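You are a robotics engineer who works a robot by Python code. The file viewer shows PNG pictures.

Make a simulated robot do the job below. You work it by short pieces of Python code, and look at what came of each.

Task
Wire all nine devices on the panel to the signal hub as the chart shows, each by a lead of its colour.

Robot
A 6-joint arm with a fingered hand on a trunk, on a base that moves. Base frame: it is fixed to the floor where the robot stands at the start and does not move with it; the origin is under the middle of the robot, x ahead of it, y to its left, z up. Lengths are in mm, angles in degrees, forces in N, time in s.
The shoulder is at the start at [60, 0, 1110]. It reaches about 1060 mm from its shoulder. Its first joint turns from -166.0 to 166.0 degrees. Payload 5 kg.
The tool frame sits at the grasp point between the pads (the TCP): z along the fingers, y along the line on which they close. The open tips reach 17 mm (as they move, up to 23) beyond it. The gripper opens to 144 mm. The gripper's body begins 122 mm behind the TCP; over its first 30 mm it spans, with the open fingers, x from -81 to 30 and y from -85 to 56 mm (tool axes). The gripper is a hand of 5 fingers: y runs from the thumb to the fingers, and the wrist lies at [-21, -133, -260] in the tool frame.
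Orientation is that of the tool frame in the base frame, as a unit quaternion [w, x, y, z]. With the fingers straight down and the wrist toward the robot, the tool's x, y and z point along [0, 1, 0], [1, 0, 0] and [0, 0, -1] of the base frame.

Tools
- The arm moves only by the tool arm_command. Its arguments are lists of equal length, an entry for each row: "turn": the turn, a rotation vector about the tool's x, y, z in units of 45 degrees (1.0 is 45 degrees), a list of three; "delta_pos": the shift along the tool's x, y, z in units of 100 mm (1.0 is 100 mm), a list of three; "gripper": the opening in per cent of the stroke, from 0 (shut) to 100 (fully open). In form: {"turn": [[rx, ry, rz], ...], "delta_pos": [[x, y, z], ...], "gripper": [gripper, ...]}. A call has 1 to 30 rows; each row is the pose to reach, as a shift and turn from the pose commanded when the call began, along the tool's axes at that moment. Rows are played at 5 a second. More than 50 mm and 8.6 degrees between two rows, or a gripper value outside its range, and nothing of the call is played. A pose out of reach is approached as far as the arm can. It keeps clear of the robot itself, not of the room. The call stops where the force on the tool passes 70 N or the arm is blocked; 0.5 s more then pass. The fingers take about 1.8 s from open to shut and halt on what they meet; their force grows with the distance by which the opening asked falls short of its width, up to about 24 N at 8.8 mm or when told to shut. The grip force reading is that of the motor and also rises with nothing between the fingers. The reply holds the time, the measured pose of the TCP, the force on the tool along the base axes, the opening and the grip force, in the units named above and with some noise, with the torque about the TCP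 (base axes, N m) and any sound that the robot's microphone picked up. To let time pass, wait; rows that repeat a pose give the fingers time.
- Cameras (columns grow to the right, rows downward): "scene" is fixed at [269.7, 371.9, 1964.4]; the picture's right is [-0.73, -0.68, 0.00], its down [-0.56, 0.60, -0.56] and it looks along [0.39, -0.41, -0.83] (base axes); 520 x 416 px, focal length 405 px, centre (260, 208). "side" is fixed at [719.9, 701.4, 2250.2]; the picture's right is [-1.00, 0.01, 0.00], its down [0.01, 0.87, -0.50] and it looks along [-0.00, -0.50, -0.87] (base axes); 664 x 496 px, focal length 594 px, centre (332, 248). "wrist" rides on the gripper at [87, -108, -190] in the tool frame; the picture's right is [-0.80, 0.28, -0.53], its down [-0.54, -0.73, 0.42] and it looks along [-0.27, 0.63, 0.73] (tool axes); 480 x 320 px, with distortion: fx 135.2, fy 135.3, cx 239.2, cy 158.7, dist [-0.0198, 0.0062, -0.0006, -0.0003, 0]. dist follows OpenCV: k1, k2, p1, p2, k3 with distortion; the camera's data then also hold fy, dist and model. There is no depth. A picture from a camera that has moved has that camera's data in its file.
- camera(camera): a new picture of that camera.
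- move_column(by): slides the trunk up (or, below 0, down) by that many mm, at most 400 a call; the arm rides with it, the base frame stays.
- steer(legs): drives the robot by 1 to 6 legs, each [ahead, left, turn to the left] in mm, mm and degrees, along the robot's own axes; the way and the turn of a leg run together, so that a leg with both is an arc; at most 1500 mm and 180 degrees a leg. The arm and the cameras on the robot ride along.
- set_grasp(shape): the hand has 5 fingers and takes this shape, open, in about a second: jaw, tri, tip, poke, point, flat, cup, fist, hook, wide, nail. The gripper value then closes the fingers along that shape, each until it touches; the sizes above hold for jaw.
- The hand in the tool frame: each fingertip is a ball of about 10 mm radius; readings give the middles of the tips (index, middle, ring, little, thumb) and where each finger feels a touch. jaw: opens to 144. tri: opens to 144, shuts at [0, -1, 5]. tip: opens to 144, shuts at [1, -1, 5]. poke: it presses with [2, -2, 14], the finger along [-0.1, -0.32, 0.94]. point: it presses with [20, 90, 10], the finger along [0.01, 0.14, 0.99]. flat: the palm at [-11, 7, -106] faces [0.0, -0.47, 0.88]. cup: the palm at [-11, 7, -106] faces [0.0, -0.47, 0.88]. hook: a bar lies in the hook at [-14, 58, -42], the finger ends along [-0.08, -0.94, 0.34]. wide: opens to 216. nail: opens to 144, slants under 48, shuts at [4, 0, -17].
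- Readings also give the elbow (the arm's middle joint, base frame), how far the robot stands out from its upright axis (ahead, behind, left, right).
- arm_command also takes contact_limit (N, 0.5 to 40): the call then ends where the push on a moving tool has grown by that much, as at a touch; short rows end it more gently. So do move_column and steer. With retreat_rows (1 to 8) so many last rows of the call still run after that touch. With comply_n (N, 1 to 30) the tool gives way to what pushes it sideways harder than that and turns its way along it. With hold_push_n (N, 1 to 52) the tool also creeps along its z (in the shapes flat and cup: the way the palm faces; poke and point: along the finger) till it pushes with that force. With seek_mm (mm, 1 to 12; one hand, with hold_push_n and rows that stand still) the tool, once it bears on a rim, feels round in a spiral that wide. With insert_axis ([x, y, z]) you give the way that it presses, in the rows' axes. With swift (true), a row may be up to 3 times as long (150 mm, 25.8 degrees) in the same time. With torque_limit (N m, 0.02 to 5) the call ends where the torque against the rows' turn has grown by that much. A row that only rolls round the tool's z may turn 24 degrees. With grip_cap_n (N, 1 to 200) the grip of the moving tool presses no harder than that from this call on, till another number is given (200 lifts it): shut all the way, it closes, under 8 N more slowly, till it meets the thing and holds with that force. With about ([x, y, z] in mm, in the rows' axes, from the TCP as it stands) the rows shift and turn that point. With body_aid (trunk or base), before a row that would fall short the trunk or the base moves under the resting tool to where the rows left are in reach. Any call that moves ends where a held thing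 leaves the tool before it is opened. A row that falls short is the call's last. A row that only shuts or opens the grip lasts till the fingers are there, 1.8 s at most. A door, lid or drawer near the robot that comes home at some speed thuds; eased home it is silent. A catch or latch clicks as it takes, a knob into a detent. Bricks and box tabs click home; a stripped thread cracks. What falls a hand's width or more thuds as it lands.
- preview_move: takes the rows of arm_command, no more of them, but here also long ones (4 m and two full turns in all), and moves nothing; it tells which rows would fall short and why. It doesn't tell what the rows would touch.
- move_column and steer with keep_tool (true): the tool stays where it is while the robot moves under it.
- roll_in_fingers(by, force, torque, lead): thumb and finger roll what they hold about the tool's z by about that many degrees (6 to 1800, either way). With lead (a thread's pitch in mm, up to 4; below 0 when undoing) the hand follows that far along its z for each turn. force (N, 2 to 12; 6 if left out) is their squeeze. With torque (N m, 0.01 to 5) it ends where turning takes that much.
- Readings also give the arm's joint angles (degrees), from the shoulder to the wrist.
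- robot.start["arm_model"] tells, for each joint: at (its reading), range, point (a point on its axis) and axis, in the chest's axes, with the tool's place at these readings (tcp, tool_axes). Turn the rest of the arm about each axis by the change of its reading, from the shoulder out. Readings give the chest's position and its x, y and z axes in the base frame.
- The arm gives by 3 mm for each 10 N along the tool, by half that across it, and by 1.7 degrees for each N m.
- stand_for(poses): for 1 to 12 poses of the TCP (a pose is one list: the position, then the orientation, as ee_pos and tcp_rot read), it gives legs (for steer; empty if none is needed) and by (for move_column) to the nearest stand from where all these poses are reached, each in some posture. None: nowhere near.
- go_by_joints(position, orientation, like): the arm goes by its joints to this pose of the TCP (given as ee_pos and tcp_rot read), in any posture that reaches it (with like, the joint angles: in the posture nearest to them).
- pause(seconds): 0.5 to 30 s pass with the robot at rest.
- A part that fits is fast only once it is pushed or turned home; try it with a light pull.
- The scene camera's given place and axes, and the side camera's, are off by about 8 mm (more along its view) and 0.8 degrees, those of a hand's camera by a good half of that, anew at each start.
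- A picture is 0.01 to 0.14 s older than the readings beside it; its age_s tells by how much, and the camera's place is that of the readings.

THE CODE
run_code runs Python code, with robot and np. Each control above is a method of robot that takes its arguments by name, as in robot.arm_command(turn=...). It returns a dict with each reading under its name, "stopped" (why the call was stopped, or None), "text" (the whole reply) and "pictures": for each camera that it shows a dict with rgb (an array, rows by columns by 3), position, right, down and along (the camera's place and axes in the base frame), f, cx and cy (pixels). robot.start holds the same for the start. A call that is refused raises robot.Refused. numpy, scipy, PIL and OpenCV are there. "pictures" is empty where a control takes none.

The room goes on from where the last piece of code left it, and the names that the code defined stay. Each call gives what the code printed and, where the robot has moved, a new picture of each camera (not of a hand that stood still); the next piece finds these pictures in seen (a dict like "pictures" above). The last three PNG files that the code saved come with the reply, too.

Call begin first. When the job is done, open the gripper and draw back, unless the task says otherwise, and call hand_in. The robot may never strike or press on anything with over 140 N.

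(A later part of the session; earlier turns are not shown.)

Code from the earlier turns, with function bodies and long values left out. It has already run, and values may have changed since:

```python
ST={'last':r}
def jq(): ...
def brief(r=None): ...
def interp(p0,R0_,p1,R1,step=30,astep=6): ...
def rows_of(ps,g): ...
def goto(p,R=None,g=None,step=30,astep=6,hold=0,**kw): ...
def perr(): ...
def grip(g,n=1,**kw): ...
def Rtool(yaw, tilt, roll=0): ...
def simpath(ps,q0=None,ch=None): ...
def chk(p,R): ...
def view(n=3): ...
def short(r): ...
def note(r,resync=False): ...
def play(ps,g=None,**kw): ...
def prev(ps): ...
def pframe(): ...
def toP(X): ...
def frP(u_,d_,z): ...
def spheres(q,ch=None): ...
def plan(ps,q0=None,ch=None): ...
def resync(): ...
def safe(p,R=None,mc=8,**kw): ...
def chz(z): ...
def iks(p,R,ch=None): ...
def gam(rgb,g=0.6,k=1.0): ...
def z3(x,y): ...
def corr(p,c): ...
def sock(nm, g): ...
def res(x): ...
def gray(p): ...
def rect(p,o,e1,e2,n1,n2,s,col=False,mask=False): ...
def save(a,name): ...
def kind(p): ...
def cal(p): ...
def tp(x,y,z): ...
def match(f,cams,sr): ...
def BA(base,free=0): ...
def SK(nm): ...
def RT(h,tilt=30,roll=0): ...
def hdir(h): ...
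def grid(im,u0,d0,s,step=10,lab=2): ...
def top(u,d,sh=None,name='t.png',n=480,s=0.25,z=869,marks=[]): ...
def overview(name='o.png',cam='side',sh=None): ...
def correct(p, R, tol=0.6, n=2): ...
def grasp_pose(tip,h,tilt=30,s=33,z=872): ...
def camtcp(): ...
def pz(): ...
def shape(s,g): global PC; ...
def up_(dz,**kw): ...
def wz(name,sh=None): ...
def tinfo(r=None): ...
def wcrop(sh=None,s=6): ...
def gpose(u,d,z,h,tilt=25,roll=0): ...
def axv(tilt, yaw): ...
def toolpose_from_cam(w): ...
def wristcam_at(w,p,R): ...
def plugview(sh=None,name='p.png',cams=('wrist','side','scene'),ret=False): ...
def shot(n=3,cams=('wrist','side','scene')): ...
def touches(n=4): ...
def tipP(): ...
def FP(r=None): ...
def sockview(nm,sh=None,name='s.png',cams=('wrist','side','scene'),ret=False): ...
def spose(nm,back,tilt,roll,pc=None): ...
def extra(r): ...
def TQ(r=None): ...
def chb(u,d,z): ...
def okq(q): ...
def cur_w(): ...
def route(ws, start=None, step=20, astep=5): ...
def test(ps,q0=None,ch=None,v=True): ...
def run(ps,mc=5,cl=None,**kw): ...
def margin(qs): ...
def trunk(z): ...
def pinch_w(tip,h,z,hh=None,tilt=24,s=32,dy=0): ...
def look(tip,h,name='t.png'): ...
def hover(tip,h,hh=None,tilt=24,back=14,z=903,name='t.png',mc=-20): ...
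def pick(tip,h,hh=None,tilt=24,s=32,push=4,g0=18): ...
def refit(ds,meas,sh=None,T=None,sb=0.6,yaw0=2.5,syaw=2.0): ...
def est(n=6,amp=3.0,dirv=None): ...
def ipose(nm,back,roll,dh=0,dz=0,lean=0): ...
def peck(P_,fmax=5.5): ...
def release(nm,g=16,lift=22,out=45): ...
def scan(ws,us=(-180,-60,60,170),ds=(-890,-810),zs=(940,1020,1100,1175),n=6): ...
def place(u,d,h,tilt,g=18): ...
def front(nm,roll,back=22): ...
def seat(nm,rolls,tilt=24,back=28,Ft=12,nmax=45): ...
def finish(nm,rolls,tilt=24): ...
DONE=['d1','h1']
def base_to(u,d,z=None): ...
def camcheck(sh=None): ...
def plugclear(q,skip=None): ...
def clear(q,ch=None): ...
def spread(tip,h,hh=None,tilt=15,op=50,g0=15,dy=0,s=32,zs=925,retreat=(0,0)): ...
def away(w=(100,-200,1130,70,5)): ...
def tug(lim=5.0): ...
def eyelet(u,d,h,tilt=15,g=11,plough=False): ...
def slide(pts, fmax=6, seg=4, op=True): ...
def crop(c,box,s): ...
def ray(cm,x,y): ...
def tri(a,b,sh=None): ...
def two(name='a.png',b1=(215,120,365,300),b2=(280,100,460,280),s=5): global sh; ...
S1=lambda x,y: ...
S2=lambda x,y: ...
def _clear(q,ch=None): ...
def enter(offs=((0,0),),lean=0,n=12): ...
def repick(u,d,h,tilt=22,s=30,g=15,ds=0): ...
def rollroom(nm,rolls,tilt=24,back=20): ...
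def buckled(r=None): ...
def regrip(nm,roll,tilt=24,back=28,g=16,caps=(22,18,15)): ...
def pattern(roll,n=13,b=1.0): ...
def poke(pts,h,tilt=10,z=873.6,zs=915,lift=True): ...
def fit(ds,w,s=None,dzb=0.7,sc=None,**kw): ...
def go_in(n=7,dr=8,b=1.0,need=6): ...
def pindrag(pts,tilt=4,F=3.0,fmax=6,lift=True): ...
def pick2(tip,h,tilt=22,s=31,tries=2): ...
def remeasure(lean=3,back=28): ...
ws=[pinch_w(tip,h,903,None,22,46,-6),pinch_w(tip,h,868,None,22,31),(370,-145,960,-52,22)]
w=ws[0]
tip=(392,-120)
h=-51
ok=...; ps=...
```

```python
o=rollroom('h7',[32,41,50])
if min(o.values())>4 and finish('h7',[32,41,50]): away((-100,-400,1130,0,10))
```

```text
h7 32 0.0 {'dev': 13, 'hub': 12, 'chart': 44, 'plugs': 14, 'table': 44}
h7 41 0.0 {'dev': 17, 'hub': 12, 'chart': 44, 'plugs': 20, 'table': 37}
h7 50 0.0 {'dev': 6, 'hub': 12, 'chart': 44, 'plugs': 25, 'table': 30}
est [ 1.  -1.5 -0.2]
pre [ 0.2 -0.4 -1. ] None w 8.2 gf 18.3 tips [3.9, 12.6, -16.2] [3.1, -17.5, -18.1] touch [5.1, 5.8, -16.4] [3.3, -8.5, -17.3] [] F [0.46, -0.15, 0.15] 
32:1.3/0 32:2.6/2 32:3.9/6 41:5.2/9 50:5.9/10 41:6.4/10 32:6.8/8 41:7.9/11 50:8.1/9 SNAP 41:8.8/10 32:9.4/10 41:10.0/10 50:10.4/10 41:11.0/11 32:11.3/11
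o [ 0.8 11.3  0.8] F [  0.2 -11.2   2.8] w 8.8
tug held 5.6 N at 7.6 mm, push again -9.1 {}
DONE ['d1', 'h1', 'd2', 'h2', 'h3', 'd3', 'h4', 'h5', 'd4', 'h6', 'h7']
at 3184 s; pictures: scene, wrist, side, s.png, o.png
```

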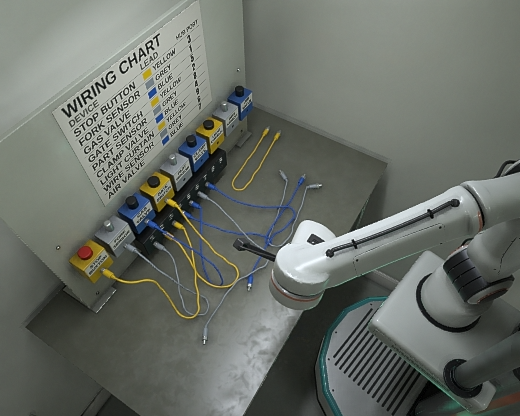

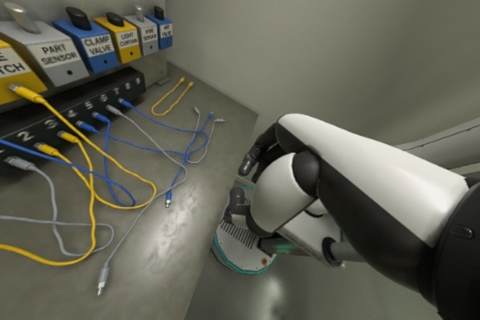

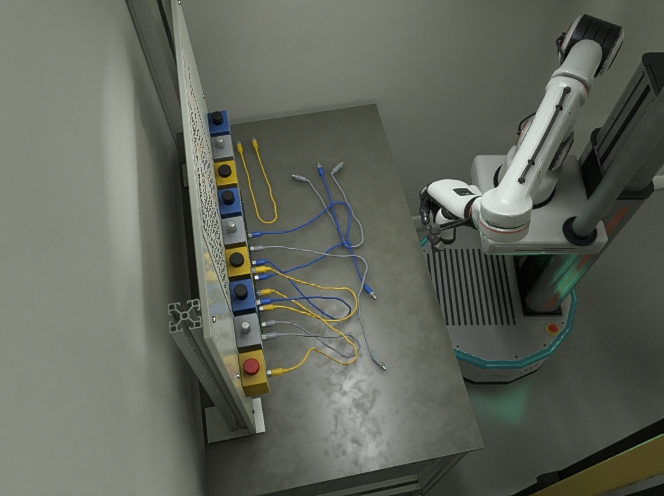

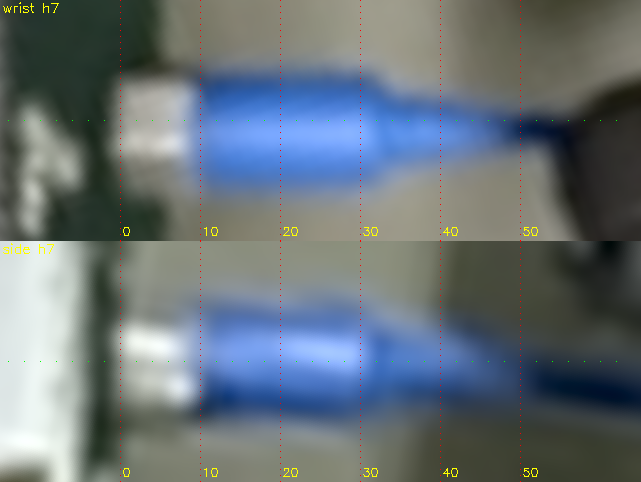

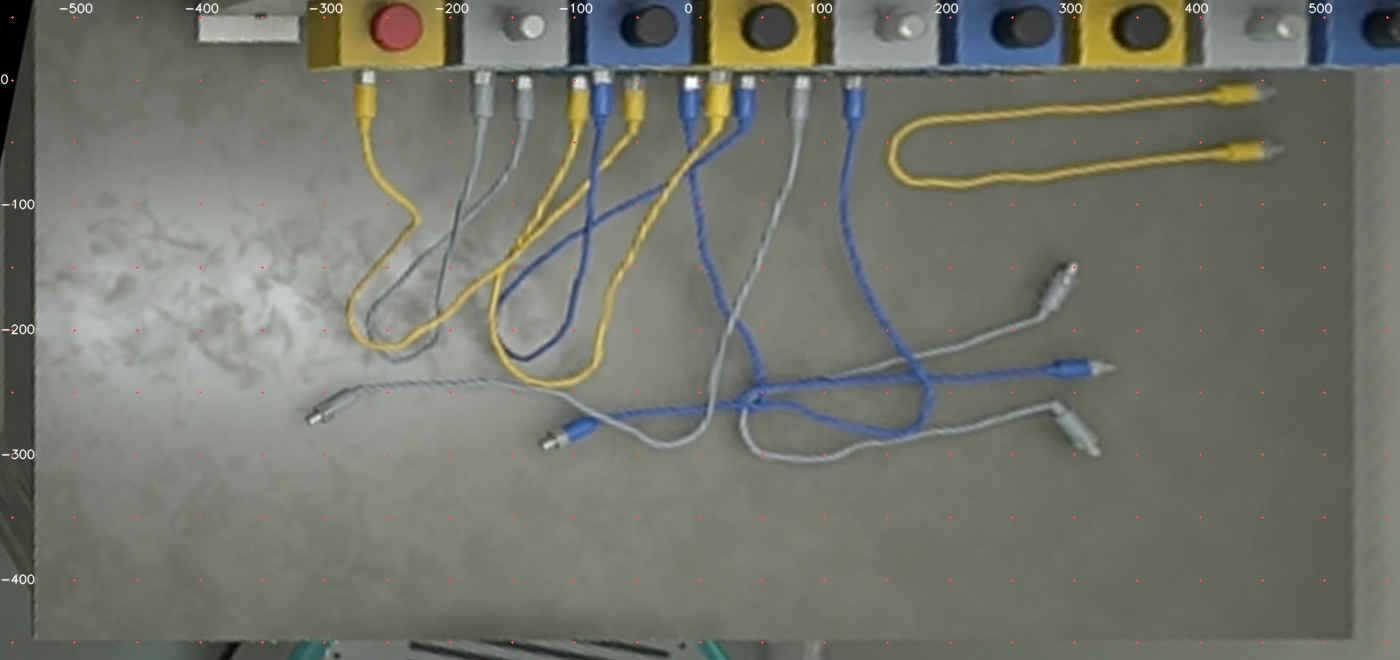

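```python
tip=(301,-147);h=-32
w=pinch_w(tip,h,903,None,25,46,-6)
ps=route([(200,-260,1020,-20,20),(w[0],w[1],950,h,25),w],ST['cmd'],step=20,astep=4)
qs,ok,c=test(ps)
if ok:
    run(ps,mc=5);est(3);look(tip,h)
```

```text
err 0.0 step 3 {'table': 39, 'dev': 104, 'hub': 149, 'chart': 151, 'wall': 218, 'back': 254, 'plugs': 165, 'fence': 352} 
   min [-58.   1.  98. -72.  76. 103.] max [-13.  32. 114. -68. 120. 141.] end [-13.  32.  99. -71.  76. 141.]
at 3193 s; pictures: scene, wrist, side, t.png
```

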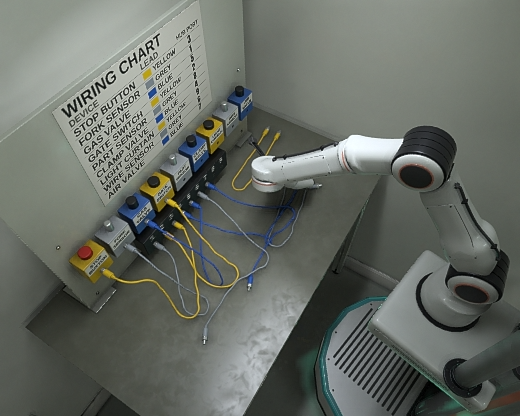

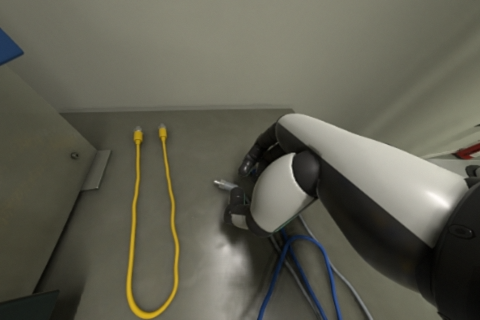

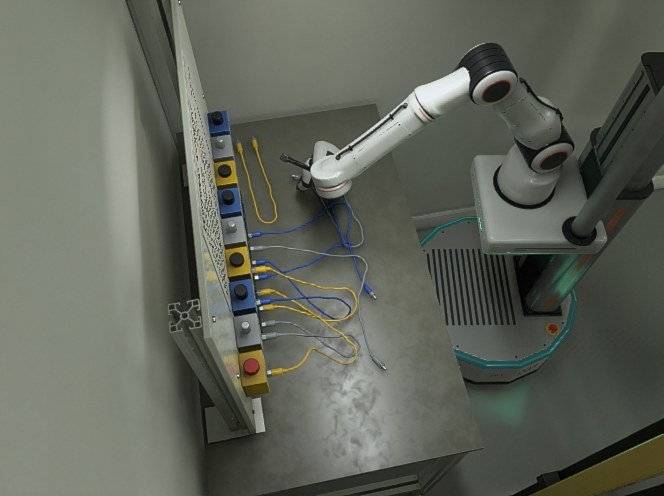

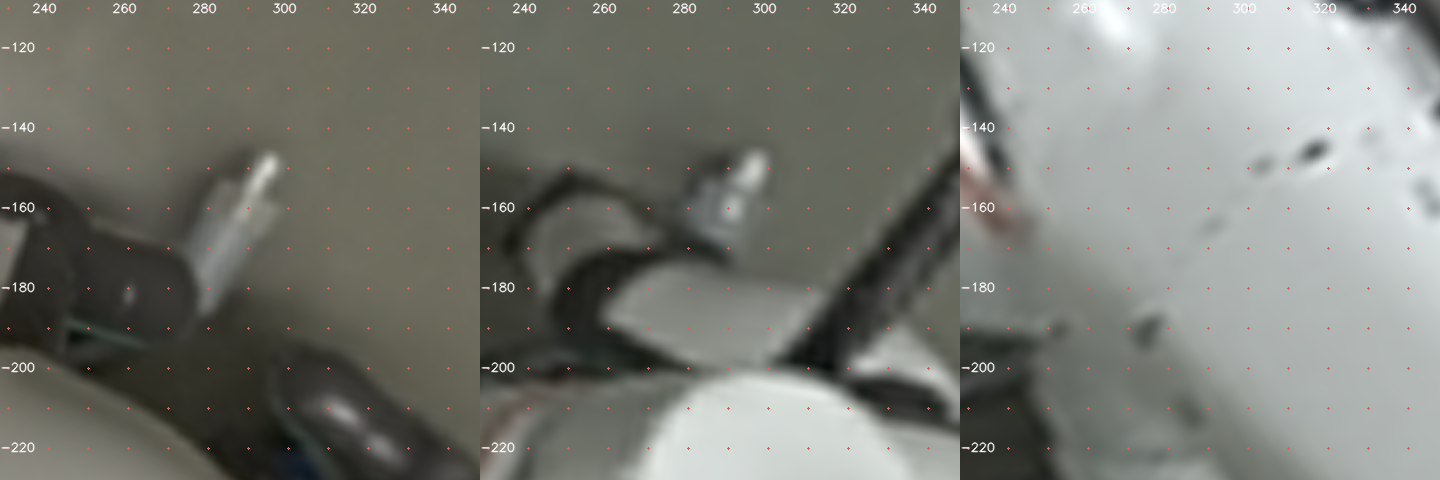

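```python
tip=(296,-146);h=-29
ok=pick(tip,h,None,25,31);print(ok)
if ok:
    r=grip(0,3,grip_cap_n=18);tinfo()
    ps=route([(275,-165,915,-27,25),(225,-120,945,-12,25,15),(165,-92,945,0,25,28),(128,-80,938,0,25,32)],ST['cmd'],step=8,astep=3)
    qs,ok,c=test(ps)
    if ok:
        for i in range(0,len(ps),6):
            r=run(ps[i:i+6]);print(FP(),end=' ')
        tinfo();front('h8',31);overview()
```

```text
down [None, None, [-43.5, 31.6, -39.9], None, None] [ 282.4 -173.6  872.9]
w 9.2 gf 7.0 tips [5.7, 13.4, -16.6] [3.7, -16.8, -19.2] touch [4.3, 6.0, -14.5] [4.5, -8.3, -14.5] [] F [-0.68, -0.51, 3.16] 
w 4.4 gf 23.7 tips [5.3, 10.7, -15.2] [3.4, -14.8, -17.7] touch [3.5, 4.5, -12.8] [3.6, -8.7, -11.6] [] F [-0.12, -0.15, -0.13] 
True
w 4.3 gf 18.3 tips [5.6, 11.4, -16.2] [3.4, -14.8, -17.7] touch [4.3, 5.6, -12.7] [4.4, -8.6, -12.5] [] F [-0.39, 0.04, -0.06] 
err 0.0 step 3 {'table': 30, 'dev': 74, 'hub': 72, 'chart': 107, 'wall': 208, 'back': 210, 'plugs': 38, 'fence': 662} 
   min [-13.  25.  94. -72.  44. 100.] max [ -8.  33. 100. -23.  73. 141.] end [-10.  28.  94. -23.  44. 100.]
[0.9 0.8 0.5] [-0.2  0.4  0.3] [-1.2  0.2 -0.5] [ 0.4  0.2 -0.4] [-0.3  0.4 -1.1] w 4.0 gf 18.0 tips [5.1, 11.7, -14.4] [3.4, -14.8, -17.7] touch [3.5, 5.5, -13.0] [4.5, -7.6, -11.8] [] F [0.3, 0.4, -1.1] 
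touch [[4.0, 4.7, -12.8], [4.3, -7.8, -11.8]] w 4.0
t 3222.4 p [880.6, -134.5, 918.3] F [0.0, 0.8, 0.0] w 4.0 gf 17.2 q [-10.9, 33.3, 0.0, 85.9, -25.9, 51.7, 100.1]  {'mean force': [-0.36, -0.31, -0.18], 'touch': [[4.0, 4.6, -13.0], None, None, None, [4.8, -7.5, -12.3]]}
at 3223 s; pictures: scene, wrist, side, p.png, o.png
```

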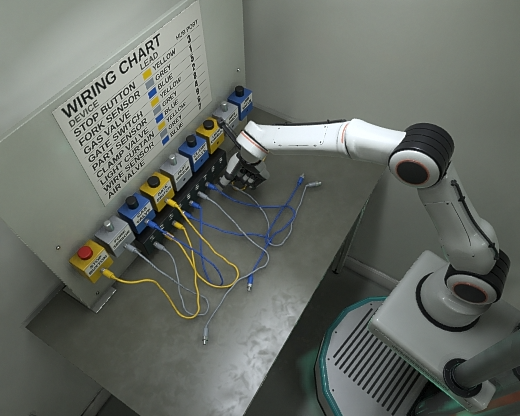

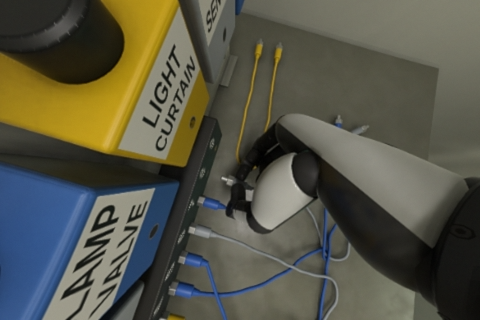

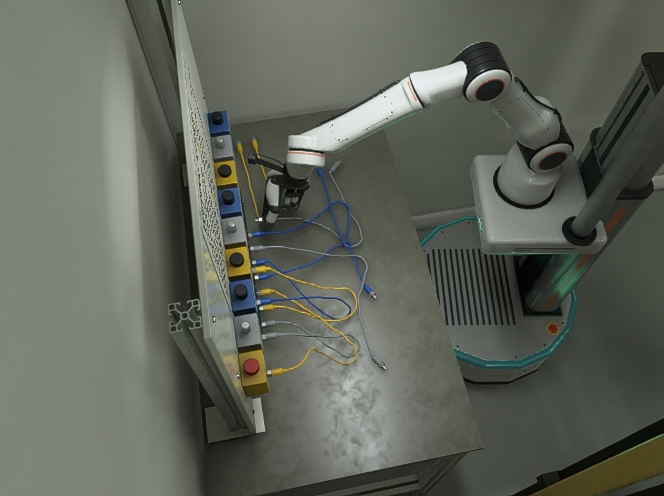

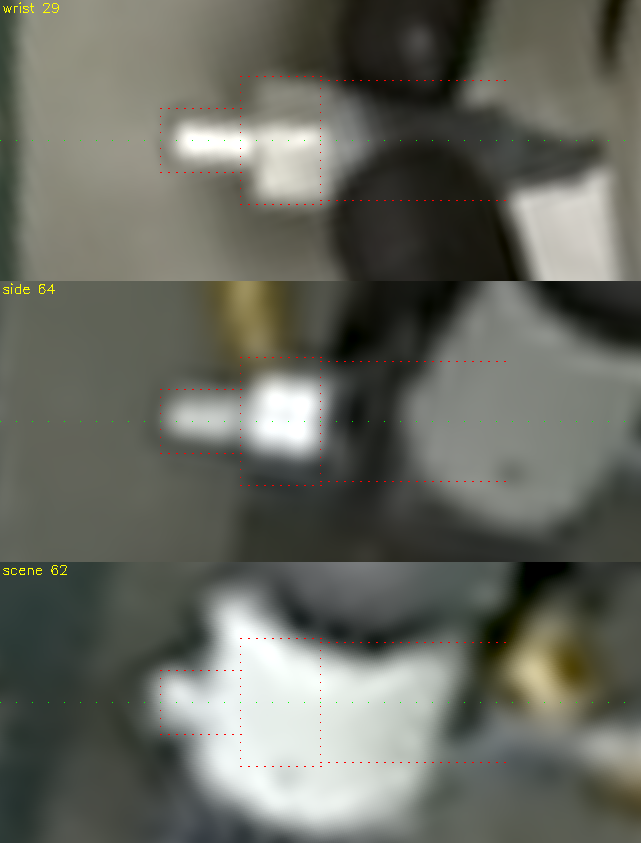

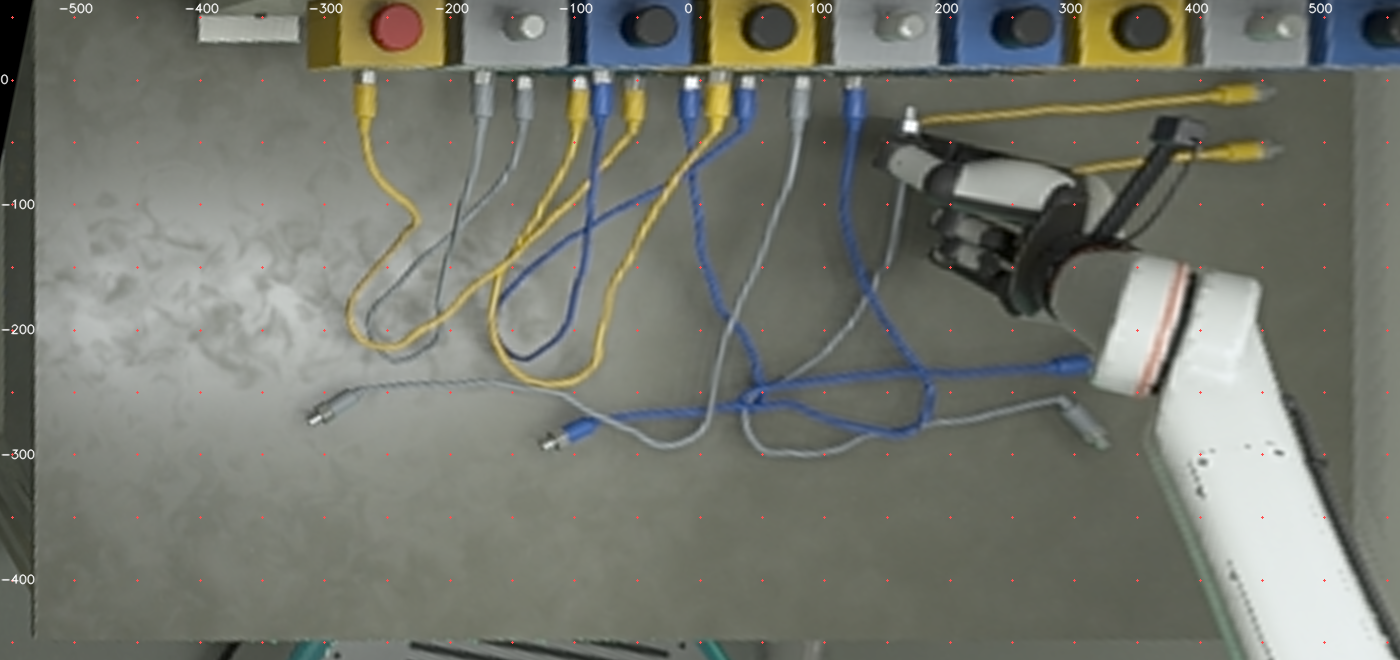

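```python
fit(1.7,[(6,-0.1),(17,-0.4),(46,-2.0)],[(5,0.2),(16,-0.8)],sc=[(1,0.9)],yaw0=2,syaw=2.5)
hit=go_in(n=3,b=0.5)
```

```text
dy,dz [ 0.1 -0.8] bias [-0.1 -0.2  0.1] tip [29.8 -2.8 -1.3] tilt 20.1 yaw 2.1
roll 31.0 lean 0 room 11.8
est [-0.1  0.4  0.6]
(0.02, 0.5) k 6.6 span 6.6 [-0.1 -0.   0.6  1.5  1.5  2.5  2.4  4.2  4.6  3.6  4.6  5.5  5.1  8.3] [-1.8 -8.3  2.1] 3.9
hit True [126.9   5.7 928.7]
w 3.9 gf 18.3 tips [5.1, 11.7, -14.4] [1.8, -15.1, -18.4] touch [1.9, 5.4, -11.2] [4.6, -7.7, -9.1] [] F [-8.48, 0.23, 2.15]
at 3242 s; pictures: scene, wrist, side, s.png
```

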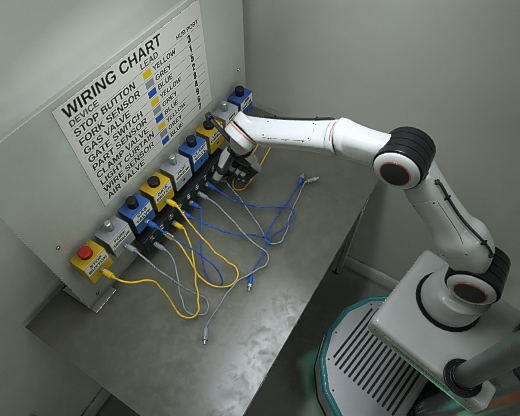

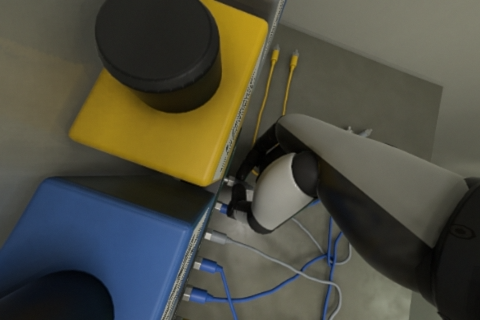

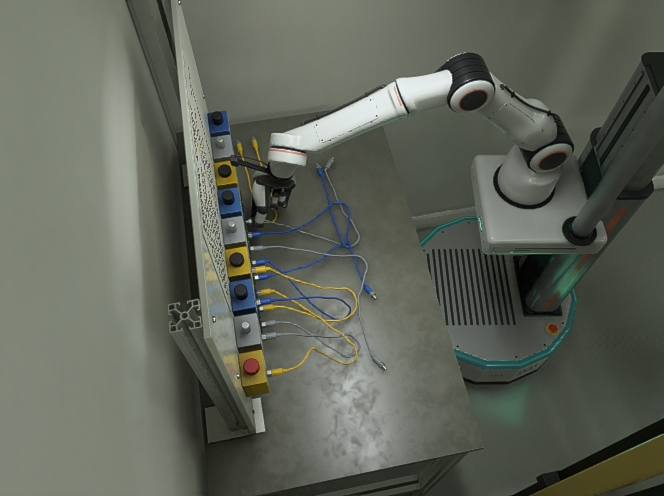

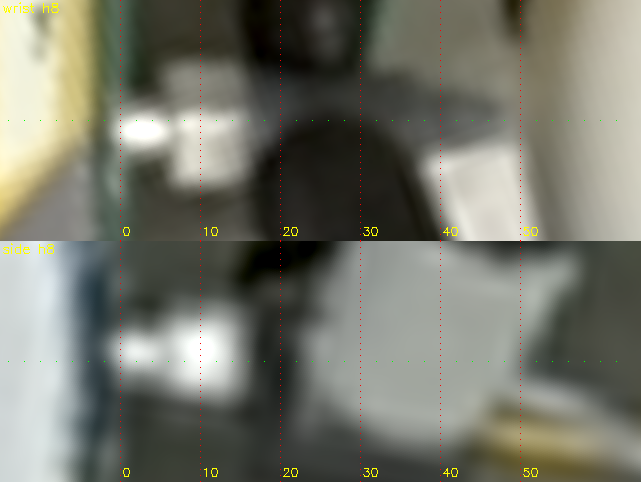

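```python
o=rollroom('h8',[32,41,50])
if min(o.values())>4 and finish('h8',[32,41,50]): away((-100,-400,1130,0,10))
```

```text
h8 32 0.0 {'dev': 16, 'hub': 12, 'chart': 44, 'plugs': 14, 'table': 44}
h8 41 0.0 {'dev': 11, 'hub': 12, 'chart': 43, 'plugs': 20, 'table': 38}
h8 50 0.0 {'dev': 13, 'hub': 12, 'chart': 44, 'plugs': 25, 'table': 30}
est [ 0.3 -0.5  0.7]
pre [ 0.8  0.6 -0.4] None w 7.7 gf 17.9 tips [5.1, 12.9, -16.1] [2.1, -16.7, -18.4] touch [6.0, 4.8, -15.7] [3.3, -9.7, -17.2] [] F [-0.38, -0.71, -0.17] 
32:1.3/3 32:2.6/4 32:3.9/8 41:4.8/11 50:5.1/10 41:5.5/10 32:6.0/8 41:6.9/9 50:7.7/8 SNAP 41:8.7/10 32:9.3/9 41:10.1/9 50:10.9/12 41:10.9/12 32:10.8/11
o [ 0.6 10.8  1.1] F [ -0.7 -10.9   3.1] w 7.8
tug held 6.7 N at 6.9 mm, push again -5.9 {}
DONE ['d1', 'h1', 'd2', 'h2', 'h3', 'd3', 'h4', 'h5', 'd4', 'h6', 'h7', 'h8']
at 3290 s; pictures: scene, wrist, side, s.png, o.png
```

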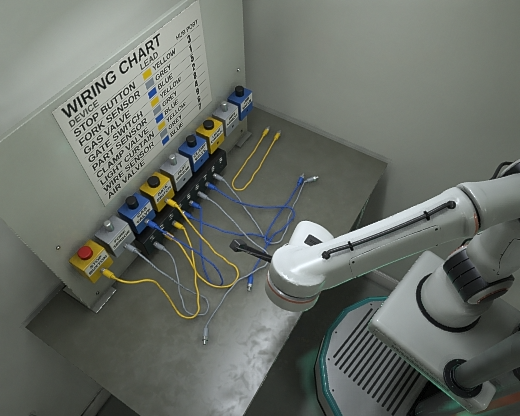

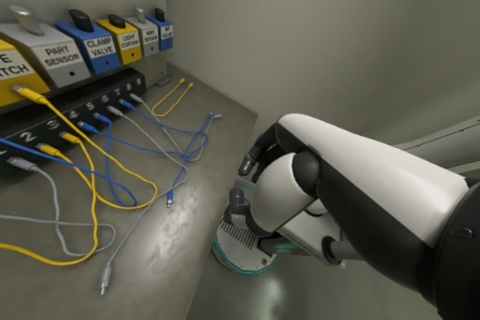

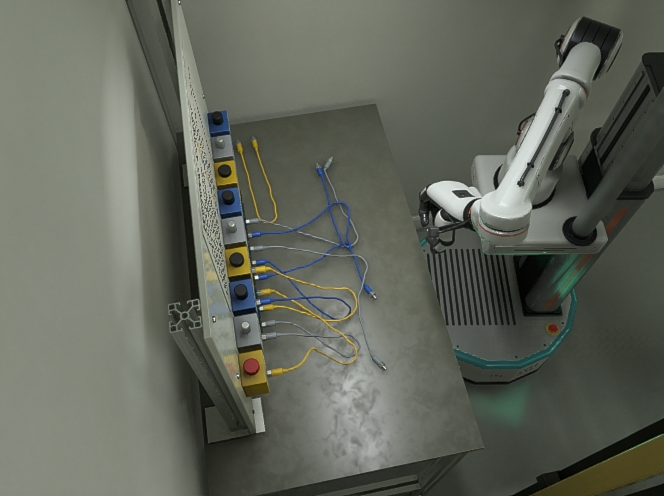

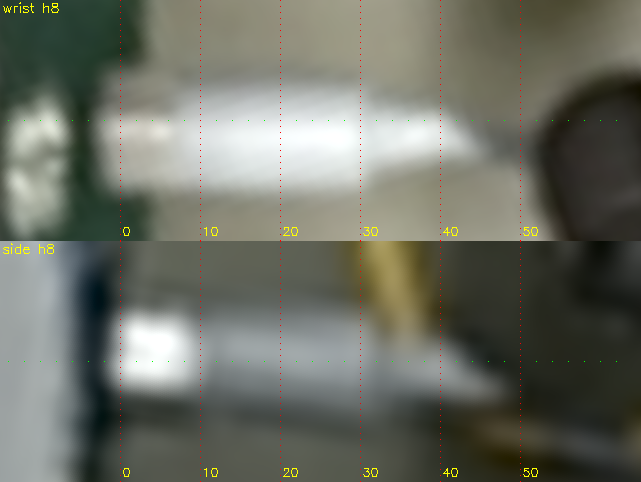

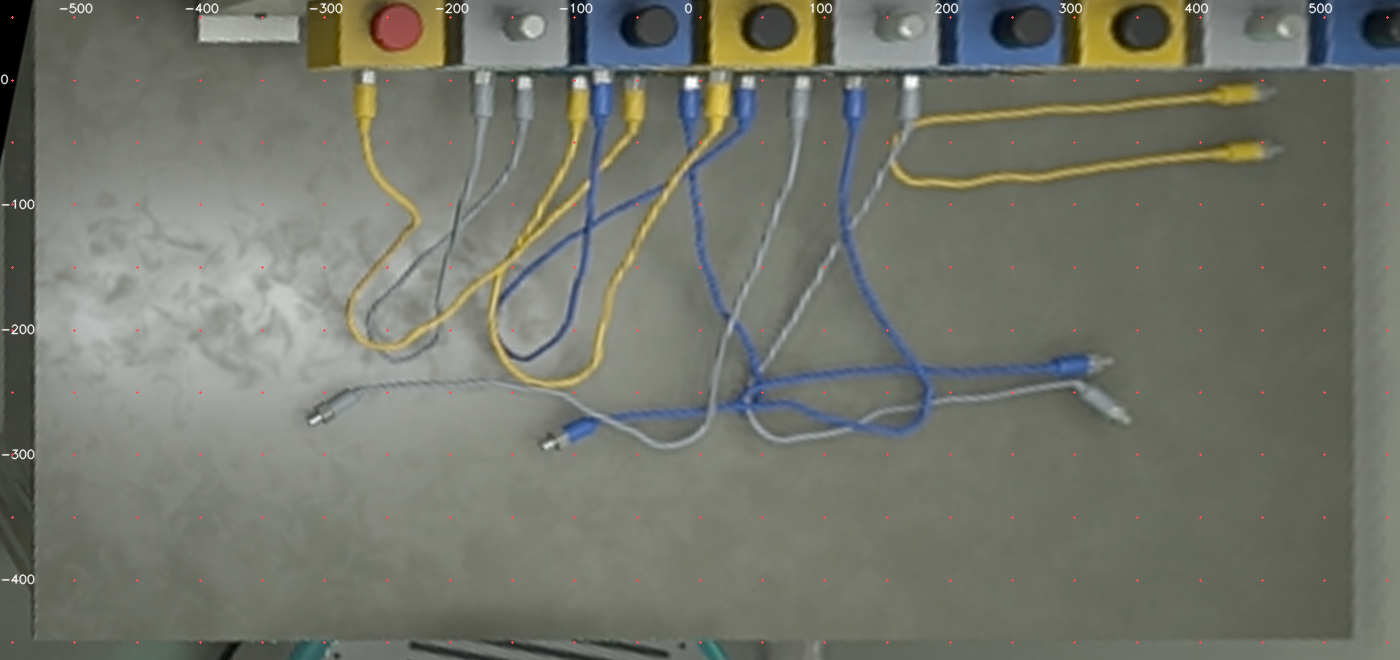

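```python
grip(0)
ps=route([(250,-250,1050,0,20),(385,-150,960,0,30),(385,-75,915,0,30)],ST['cmd'],step=20,astep=4)
qs,ok,c=test(ps+route([(385,-42,915,0,30),(385,-42,868,0,30),(378,-120,868,-5,28),(355,-185,868,-15,25)]))
if ok:
    run(ps,mc=5);est(3);sh=shot(4);sh['wrist']=wristcam_at(sh['wrist'],*sh['cmd']);top(410,-40)
```

```text
err 0.0 step 7 {'table': 4, 'dev': 38, 'hub': 104, 'chart': 82, 'wall': 90, 'back': 185, 'plugs': 168, 'fence': 354} 
   min [-58.  -5.  89. -85.  35. 102.] max [  5.  43. 120. -66. 120. 144.] end [ -2.  30. 109. -81.  51. 144.]
at 3303 s; pictures: scene, wrist, side, t.png
```

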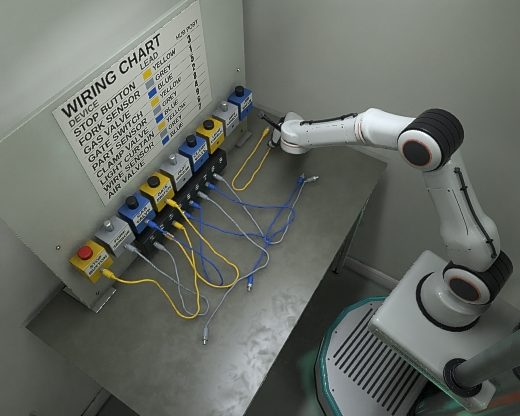

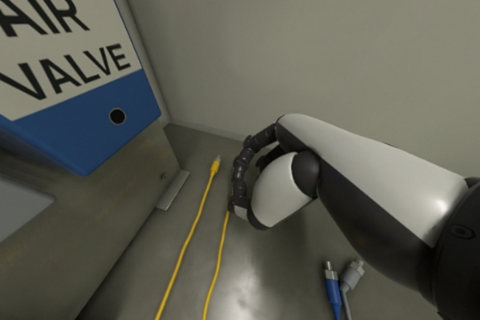

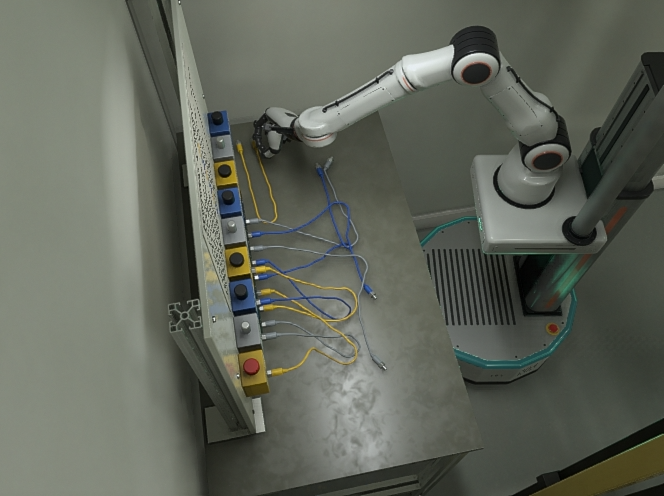

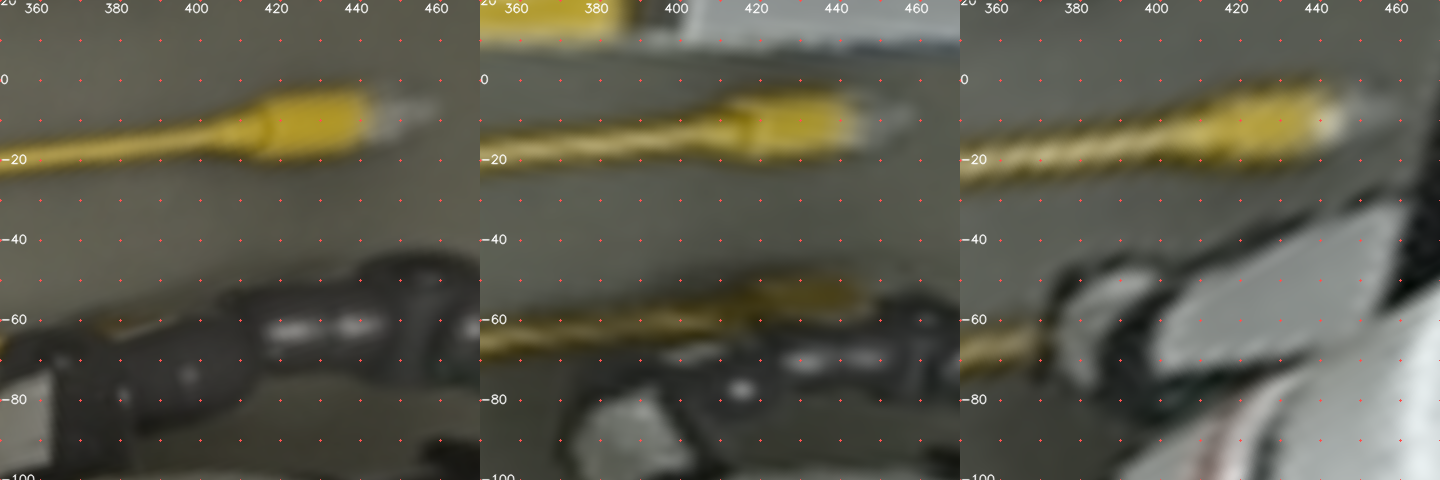

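```python
import inspect
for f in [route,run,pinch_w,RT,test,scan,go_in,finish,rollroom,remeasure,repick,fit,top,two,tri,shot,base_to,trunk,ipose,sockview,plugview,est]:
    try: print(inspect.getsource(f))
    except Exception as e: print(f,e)
sh=shot();overview();print(pz(),DONE)
```

```text
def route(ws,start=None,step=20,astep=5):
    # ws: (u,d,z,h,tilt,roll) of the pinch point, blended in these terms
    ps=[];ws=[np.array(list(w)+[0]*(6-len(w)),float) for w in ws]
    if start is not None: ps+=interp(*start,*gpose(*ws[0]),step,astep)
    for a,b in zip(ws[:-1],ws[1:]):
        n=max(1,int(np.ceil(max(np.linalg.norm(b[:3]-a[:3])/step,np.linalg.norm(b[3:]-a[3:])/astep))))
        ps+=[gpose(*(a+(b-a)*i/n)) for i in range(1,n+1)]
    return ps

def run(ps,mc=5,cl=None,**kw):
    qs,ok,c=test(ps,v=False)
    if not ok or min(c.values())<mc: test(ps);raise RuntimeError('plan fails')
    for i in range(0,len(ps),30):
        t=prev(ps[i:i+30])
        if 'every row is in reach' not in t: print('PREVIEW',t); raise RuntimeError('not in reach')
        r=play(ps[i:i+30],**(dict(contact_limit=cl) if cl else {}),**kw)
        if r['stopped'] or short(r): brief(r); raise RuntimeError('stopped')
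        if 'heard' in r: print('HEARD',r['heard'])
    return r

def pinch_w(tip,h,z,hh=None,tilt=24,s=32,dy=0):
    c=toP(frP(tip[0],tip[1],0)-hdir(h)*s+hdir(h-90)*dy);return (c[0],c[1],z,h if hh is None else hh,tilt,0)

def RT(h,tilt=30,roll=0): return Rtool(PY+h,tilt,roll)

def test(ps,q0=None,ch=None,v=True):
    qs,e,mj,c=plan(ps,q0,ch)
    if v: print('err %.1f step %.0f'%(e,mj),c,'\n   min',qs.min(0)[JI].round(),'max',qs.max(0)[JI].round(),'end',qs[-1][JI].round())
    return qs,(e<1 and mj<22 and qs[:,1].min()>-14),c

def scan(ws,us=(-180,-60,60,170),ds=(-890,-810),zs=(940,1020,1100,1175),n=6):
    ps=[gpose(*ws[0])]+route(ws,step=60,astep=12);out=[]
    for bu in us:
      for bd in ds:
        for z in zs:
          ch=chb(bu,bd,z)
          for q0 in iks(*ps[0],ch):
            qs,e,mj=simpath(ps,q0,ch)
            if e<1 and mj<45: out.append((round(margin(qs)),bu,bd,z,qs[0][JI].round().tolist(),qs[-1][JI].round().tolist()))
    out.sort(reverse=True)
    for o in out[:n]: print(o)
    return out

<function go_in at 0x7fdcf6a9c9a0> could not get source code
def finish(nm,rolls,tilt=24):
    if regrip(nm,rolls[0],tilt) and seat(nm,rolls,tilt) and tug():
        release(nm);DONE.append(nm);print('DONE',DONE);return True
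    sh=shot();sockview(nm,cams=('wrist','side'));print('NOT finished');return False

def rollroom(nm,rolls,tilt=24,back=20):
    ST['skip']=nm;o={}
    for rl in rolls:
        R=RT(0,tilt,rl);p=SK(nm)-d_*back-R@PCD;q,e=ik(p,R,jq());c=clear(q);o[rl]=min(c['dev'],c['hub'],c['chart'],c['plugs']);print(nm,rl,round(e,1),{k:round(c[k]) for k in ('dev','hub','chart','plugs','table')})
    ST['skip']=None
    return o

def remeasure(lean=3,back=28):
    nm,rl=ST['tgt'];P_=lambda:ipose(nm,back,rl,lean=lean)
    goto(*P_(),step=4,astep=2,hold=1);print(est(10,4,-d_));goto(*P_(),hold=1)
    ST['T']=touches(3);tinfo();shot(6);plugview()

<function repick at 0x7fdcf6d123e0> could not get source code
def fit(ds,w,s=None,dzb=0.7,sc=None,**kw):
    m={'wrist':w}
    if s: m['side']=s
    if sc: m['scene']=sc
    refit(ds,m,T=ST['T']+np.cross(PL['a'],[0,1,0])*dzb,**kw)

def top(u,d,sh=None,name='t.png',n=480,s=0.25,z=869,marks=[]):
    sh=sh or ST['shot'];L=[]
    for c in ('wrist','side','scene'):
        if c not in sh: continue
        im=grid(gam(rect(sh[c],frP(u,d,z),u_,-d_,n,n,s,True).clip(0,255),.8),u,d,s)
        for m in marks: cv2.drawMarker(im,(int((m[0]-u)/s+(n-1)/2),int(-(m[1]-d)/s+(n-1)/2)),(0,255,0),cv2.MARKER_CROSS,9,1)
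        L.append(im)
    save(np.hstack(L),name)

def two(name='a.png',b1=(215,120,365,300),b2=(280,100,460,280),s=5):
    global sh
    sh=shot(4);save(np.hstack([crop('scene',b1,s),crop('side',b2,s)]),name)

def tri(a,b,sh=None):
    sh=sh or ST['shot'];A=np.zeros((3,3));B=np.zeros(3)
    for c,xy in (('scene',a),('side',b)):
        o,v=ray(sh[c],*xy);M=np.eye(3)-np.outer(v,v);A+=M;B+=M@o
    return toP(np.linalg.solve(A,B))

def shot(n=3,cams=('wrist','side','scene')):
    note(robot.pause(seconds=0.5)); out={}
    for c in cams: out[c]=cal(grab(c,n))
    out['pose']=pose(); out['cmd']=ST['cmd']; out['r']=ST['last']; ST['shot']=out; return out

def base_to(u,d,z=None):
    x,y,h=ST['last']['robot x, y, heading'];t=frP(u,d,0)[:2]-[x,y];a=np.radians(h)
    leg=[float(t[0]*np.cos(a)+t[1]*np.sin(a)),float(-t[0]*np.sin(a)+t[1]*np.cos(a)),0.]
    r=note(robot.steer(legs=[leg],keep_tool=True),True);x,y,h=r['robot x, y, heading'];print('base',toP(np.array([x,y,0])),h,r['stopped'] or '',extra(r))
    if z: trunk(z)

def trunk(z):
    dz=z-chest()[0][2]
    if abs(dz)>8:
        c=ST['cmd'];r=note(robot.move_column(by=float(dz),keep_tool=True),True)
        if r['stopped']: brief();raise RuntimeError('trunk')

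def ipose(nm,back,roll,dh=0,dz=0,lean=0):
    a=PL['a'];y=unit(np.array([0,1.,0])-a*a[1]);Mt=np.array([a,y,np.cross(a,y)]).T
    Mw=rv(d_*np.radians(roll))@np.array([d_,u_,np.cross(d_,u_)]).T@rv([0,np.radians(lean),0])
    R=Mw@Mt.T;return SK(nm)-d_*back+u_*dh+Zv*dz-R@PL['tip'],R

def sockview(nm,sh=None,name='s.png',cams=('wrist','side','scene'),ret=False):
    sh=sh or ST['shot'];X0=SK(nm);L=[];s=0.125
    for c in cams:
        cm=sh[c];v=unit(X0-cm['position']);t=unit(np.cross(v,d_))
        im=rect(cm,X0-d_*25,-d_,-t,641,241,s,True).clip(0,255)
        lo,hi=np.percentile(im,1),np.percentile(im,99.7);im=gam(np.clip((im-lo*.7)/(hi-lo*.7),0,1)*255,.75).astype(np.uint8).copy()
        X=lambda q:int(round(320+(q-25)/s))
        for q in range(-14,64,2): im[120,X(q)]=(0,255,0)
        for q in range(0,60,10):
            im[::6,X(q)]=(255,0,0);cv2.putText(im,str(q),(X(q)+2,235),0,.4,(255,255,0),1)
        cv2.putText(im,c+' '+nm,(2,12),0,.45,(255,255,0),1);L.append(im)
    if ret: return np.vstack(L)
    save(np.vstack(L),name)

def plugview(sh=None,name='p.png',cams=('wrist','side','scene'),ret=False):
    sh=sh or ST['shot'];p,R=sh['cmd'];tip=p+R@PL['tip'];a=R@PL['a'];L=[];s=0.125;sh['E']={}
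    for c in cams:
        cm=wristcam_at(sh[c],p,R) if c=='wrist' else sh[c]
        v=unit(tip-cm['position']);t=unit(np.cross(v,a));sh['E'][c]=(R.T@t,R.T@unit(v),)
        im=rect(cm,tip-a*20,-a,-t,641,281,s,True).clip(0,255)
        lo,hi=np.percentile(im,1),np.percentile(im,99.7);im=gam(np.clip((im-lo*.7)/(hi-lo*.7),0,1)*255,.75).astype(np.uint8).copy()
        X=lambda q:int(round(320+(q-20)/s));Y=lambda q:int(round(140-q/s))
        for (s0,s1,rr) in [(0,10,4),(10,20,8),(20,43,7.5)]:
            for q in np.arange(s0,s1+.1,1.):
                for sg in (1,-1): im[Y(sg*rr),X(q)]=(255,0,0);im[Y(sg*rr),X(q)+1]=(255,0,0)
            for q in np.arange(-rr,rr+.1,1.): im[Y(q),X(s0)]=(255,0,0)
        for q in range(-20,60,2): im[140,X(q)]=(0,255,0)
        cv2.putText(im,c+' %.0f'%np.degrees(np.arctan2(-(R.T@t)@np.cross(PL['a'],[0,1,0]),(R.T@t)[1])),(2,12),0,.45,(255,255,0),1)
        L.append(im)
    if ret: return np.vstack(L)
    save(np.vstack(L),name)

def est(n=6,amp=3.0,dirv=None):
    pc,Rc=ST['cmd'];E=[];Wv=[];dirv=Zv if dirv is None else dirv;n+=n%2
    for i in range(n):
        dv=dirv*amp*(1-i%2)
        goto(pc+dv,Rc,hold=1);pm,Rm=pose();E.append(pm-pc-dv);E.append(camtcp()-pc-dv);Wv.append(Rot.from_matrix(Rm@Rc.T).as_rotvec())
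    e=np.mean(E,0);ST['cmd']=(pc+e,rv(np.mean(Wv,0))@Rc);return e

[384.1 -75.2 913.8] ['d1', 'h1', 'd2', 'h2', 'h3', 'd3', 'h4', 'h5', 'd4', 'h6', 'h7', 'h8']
at 3303 s; pictures: scene, wrist, side, o.png
```

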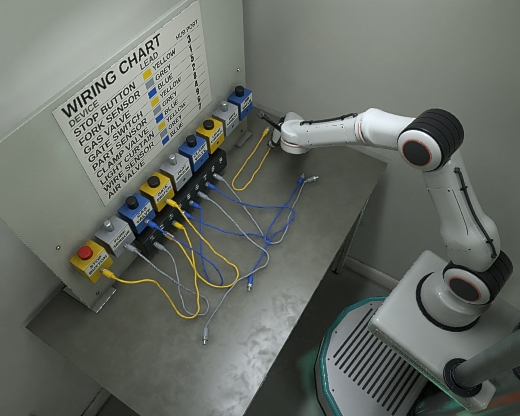

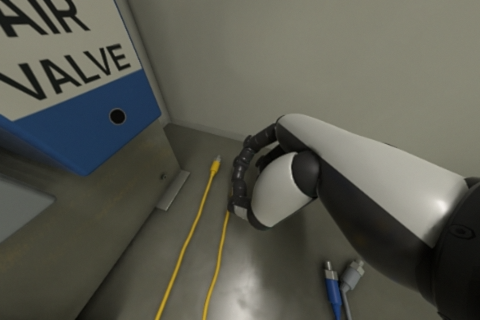

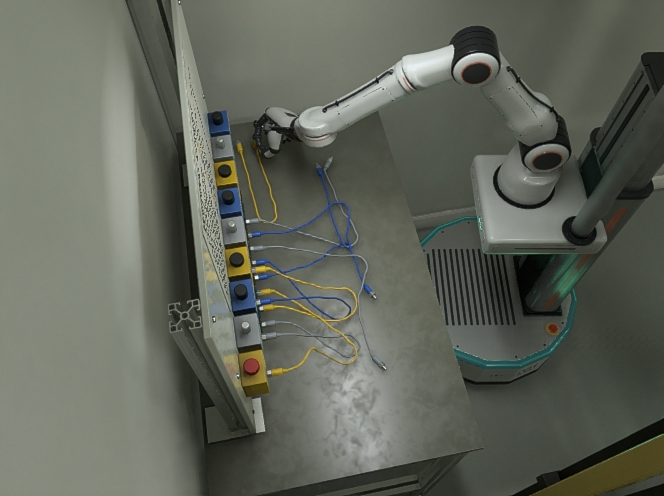

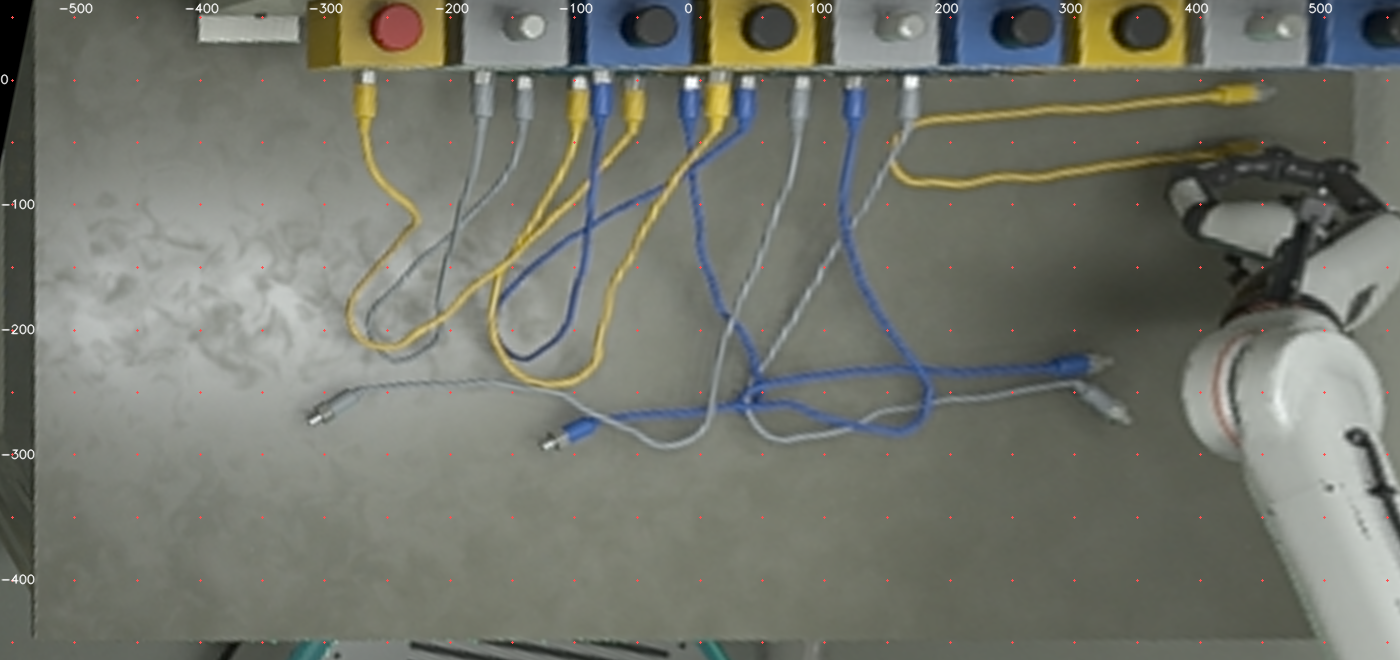

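```python
safe(*gpose(378,-41,915,0,30),step=10,hold=1,mc=-25);est(3)
sh=shot();sh['wrist']=wristcam_at(sh['wrist'],*sh['cmd']);top(400,-45,sh,n=600,s=0.3,marks=[(378,-41)])
print(clear(jq()))
```

```text
{'table': np.float64(51.855440996116954), 'dev': np.float64(38.55917648764912), 'hub': np.float64(129.8773094201332), 'chart': np.float64(81.70803800890948), 'wall': np.float64(96.48675275571918), 'back': np.float64(184.70803800890948), 'plugs': np.float64(184.215555595358), 'fence': np.float64(696.2709816319104)}
at 3308 s; pictures: scene, wrist, side, t.png
```

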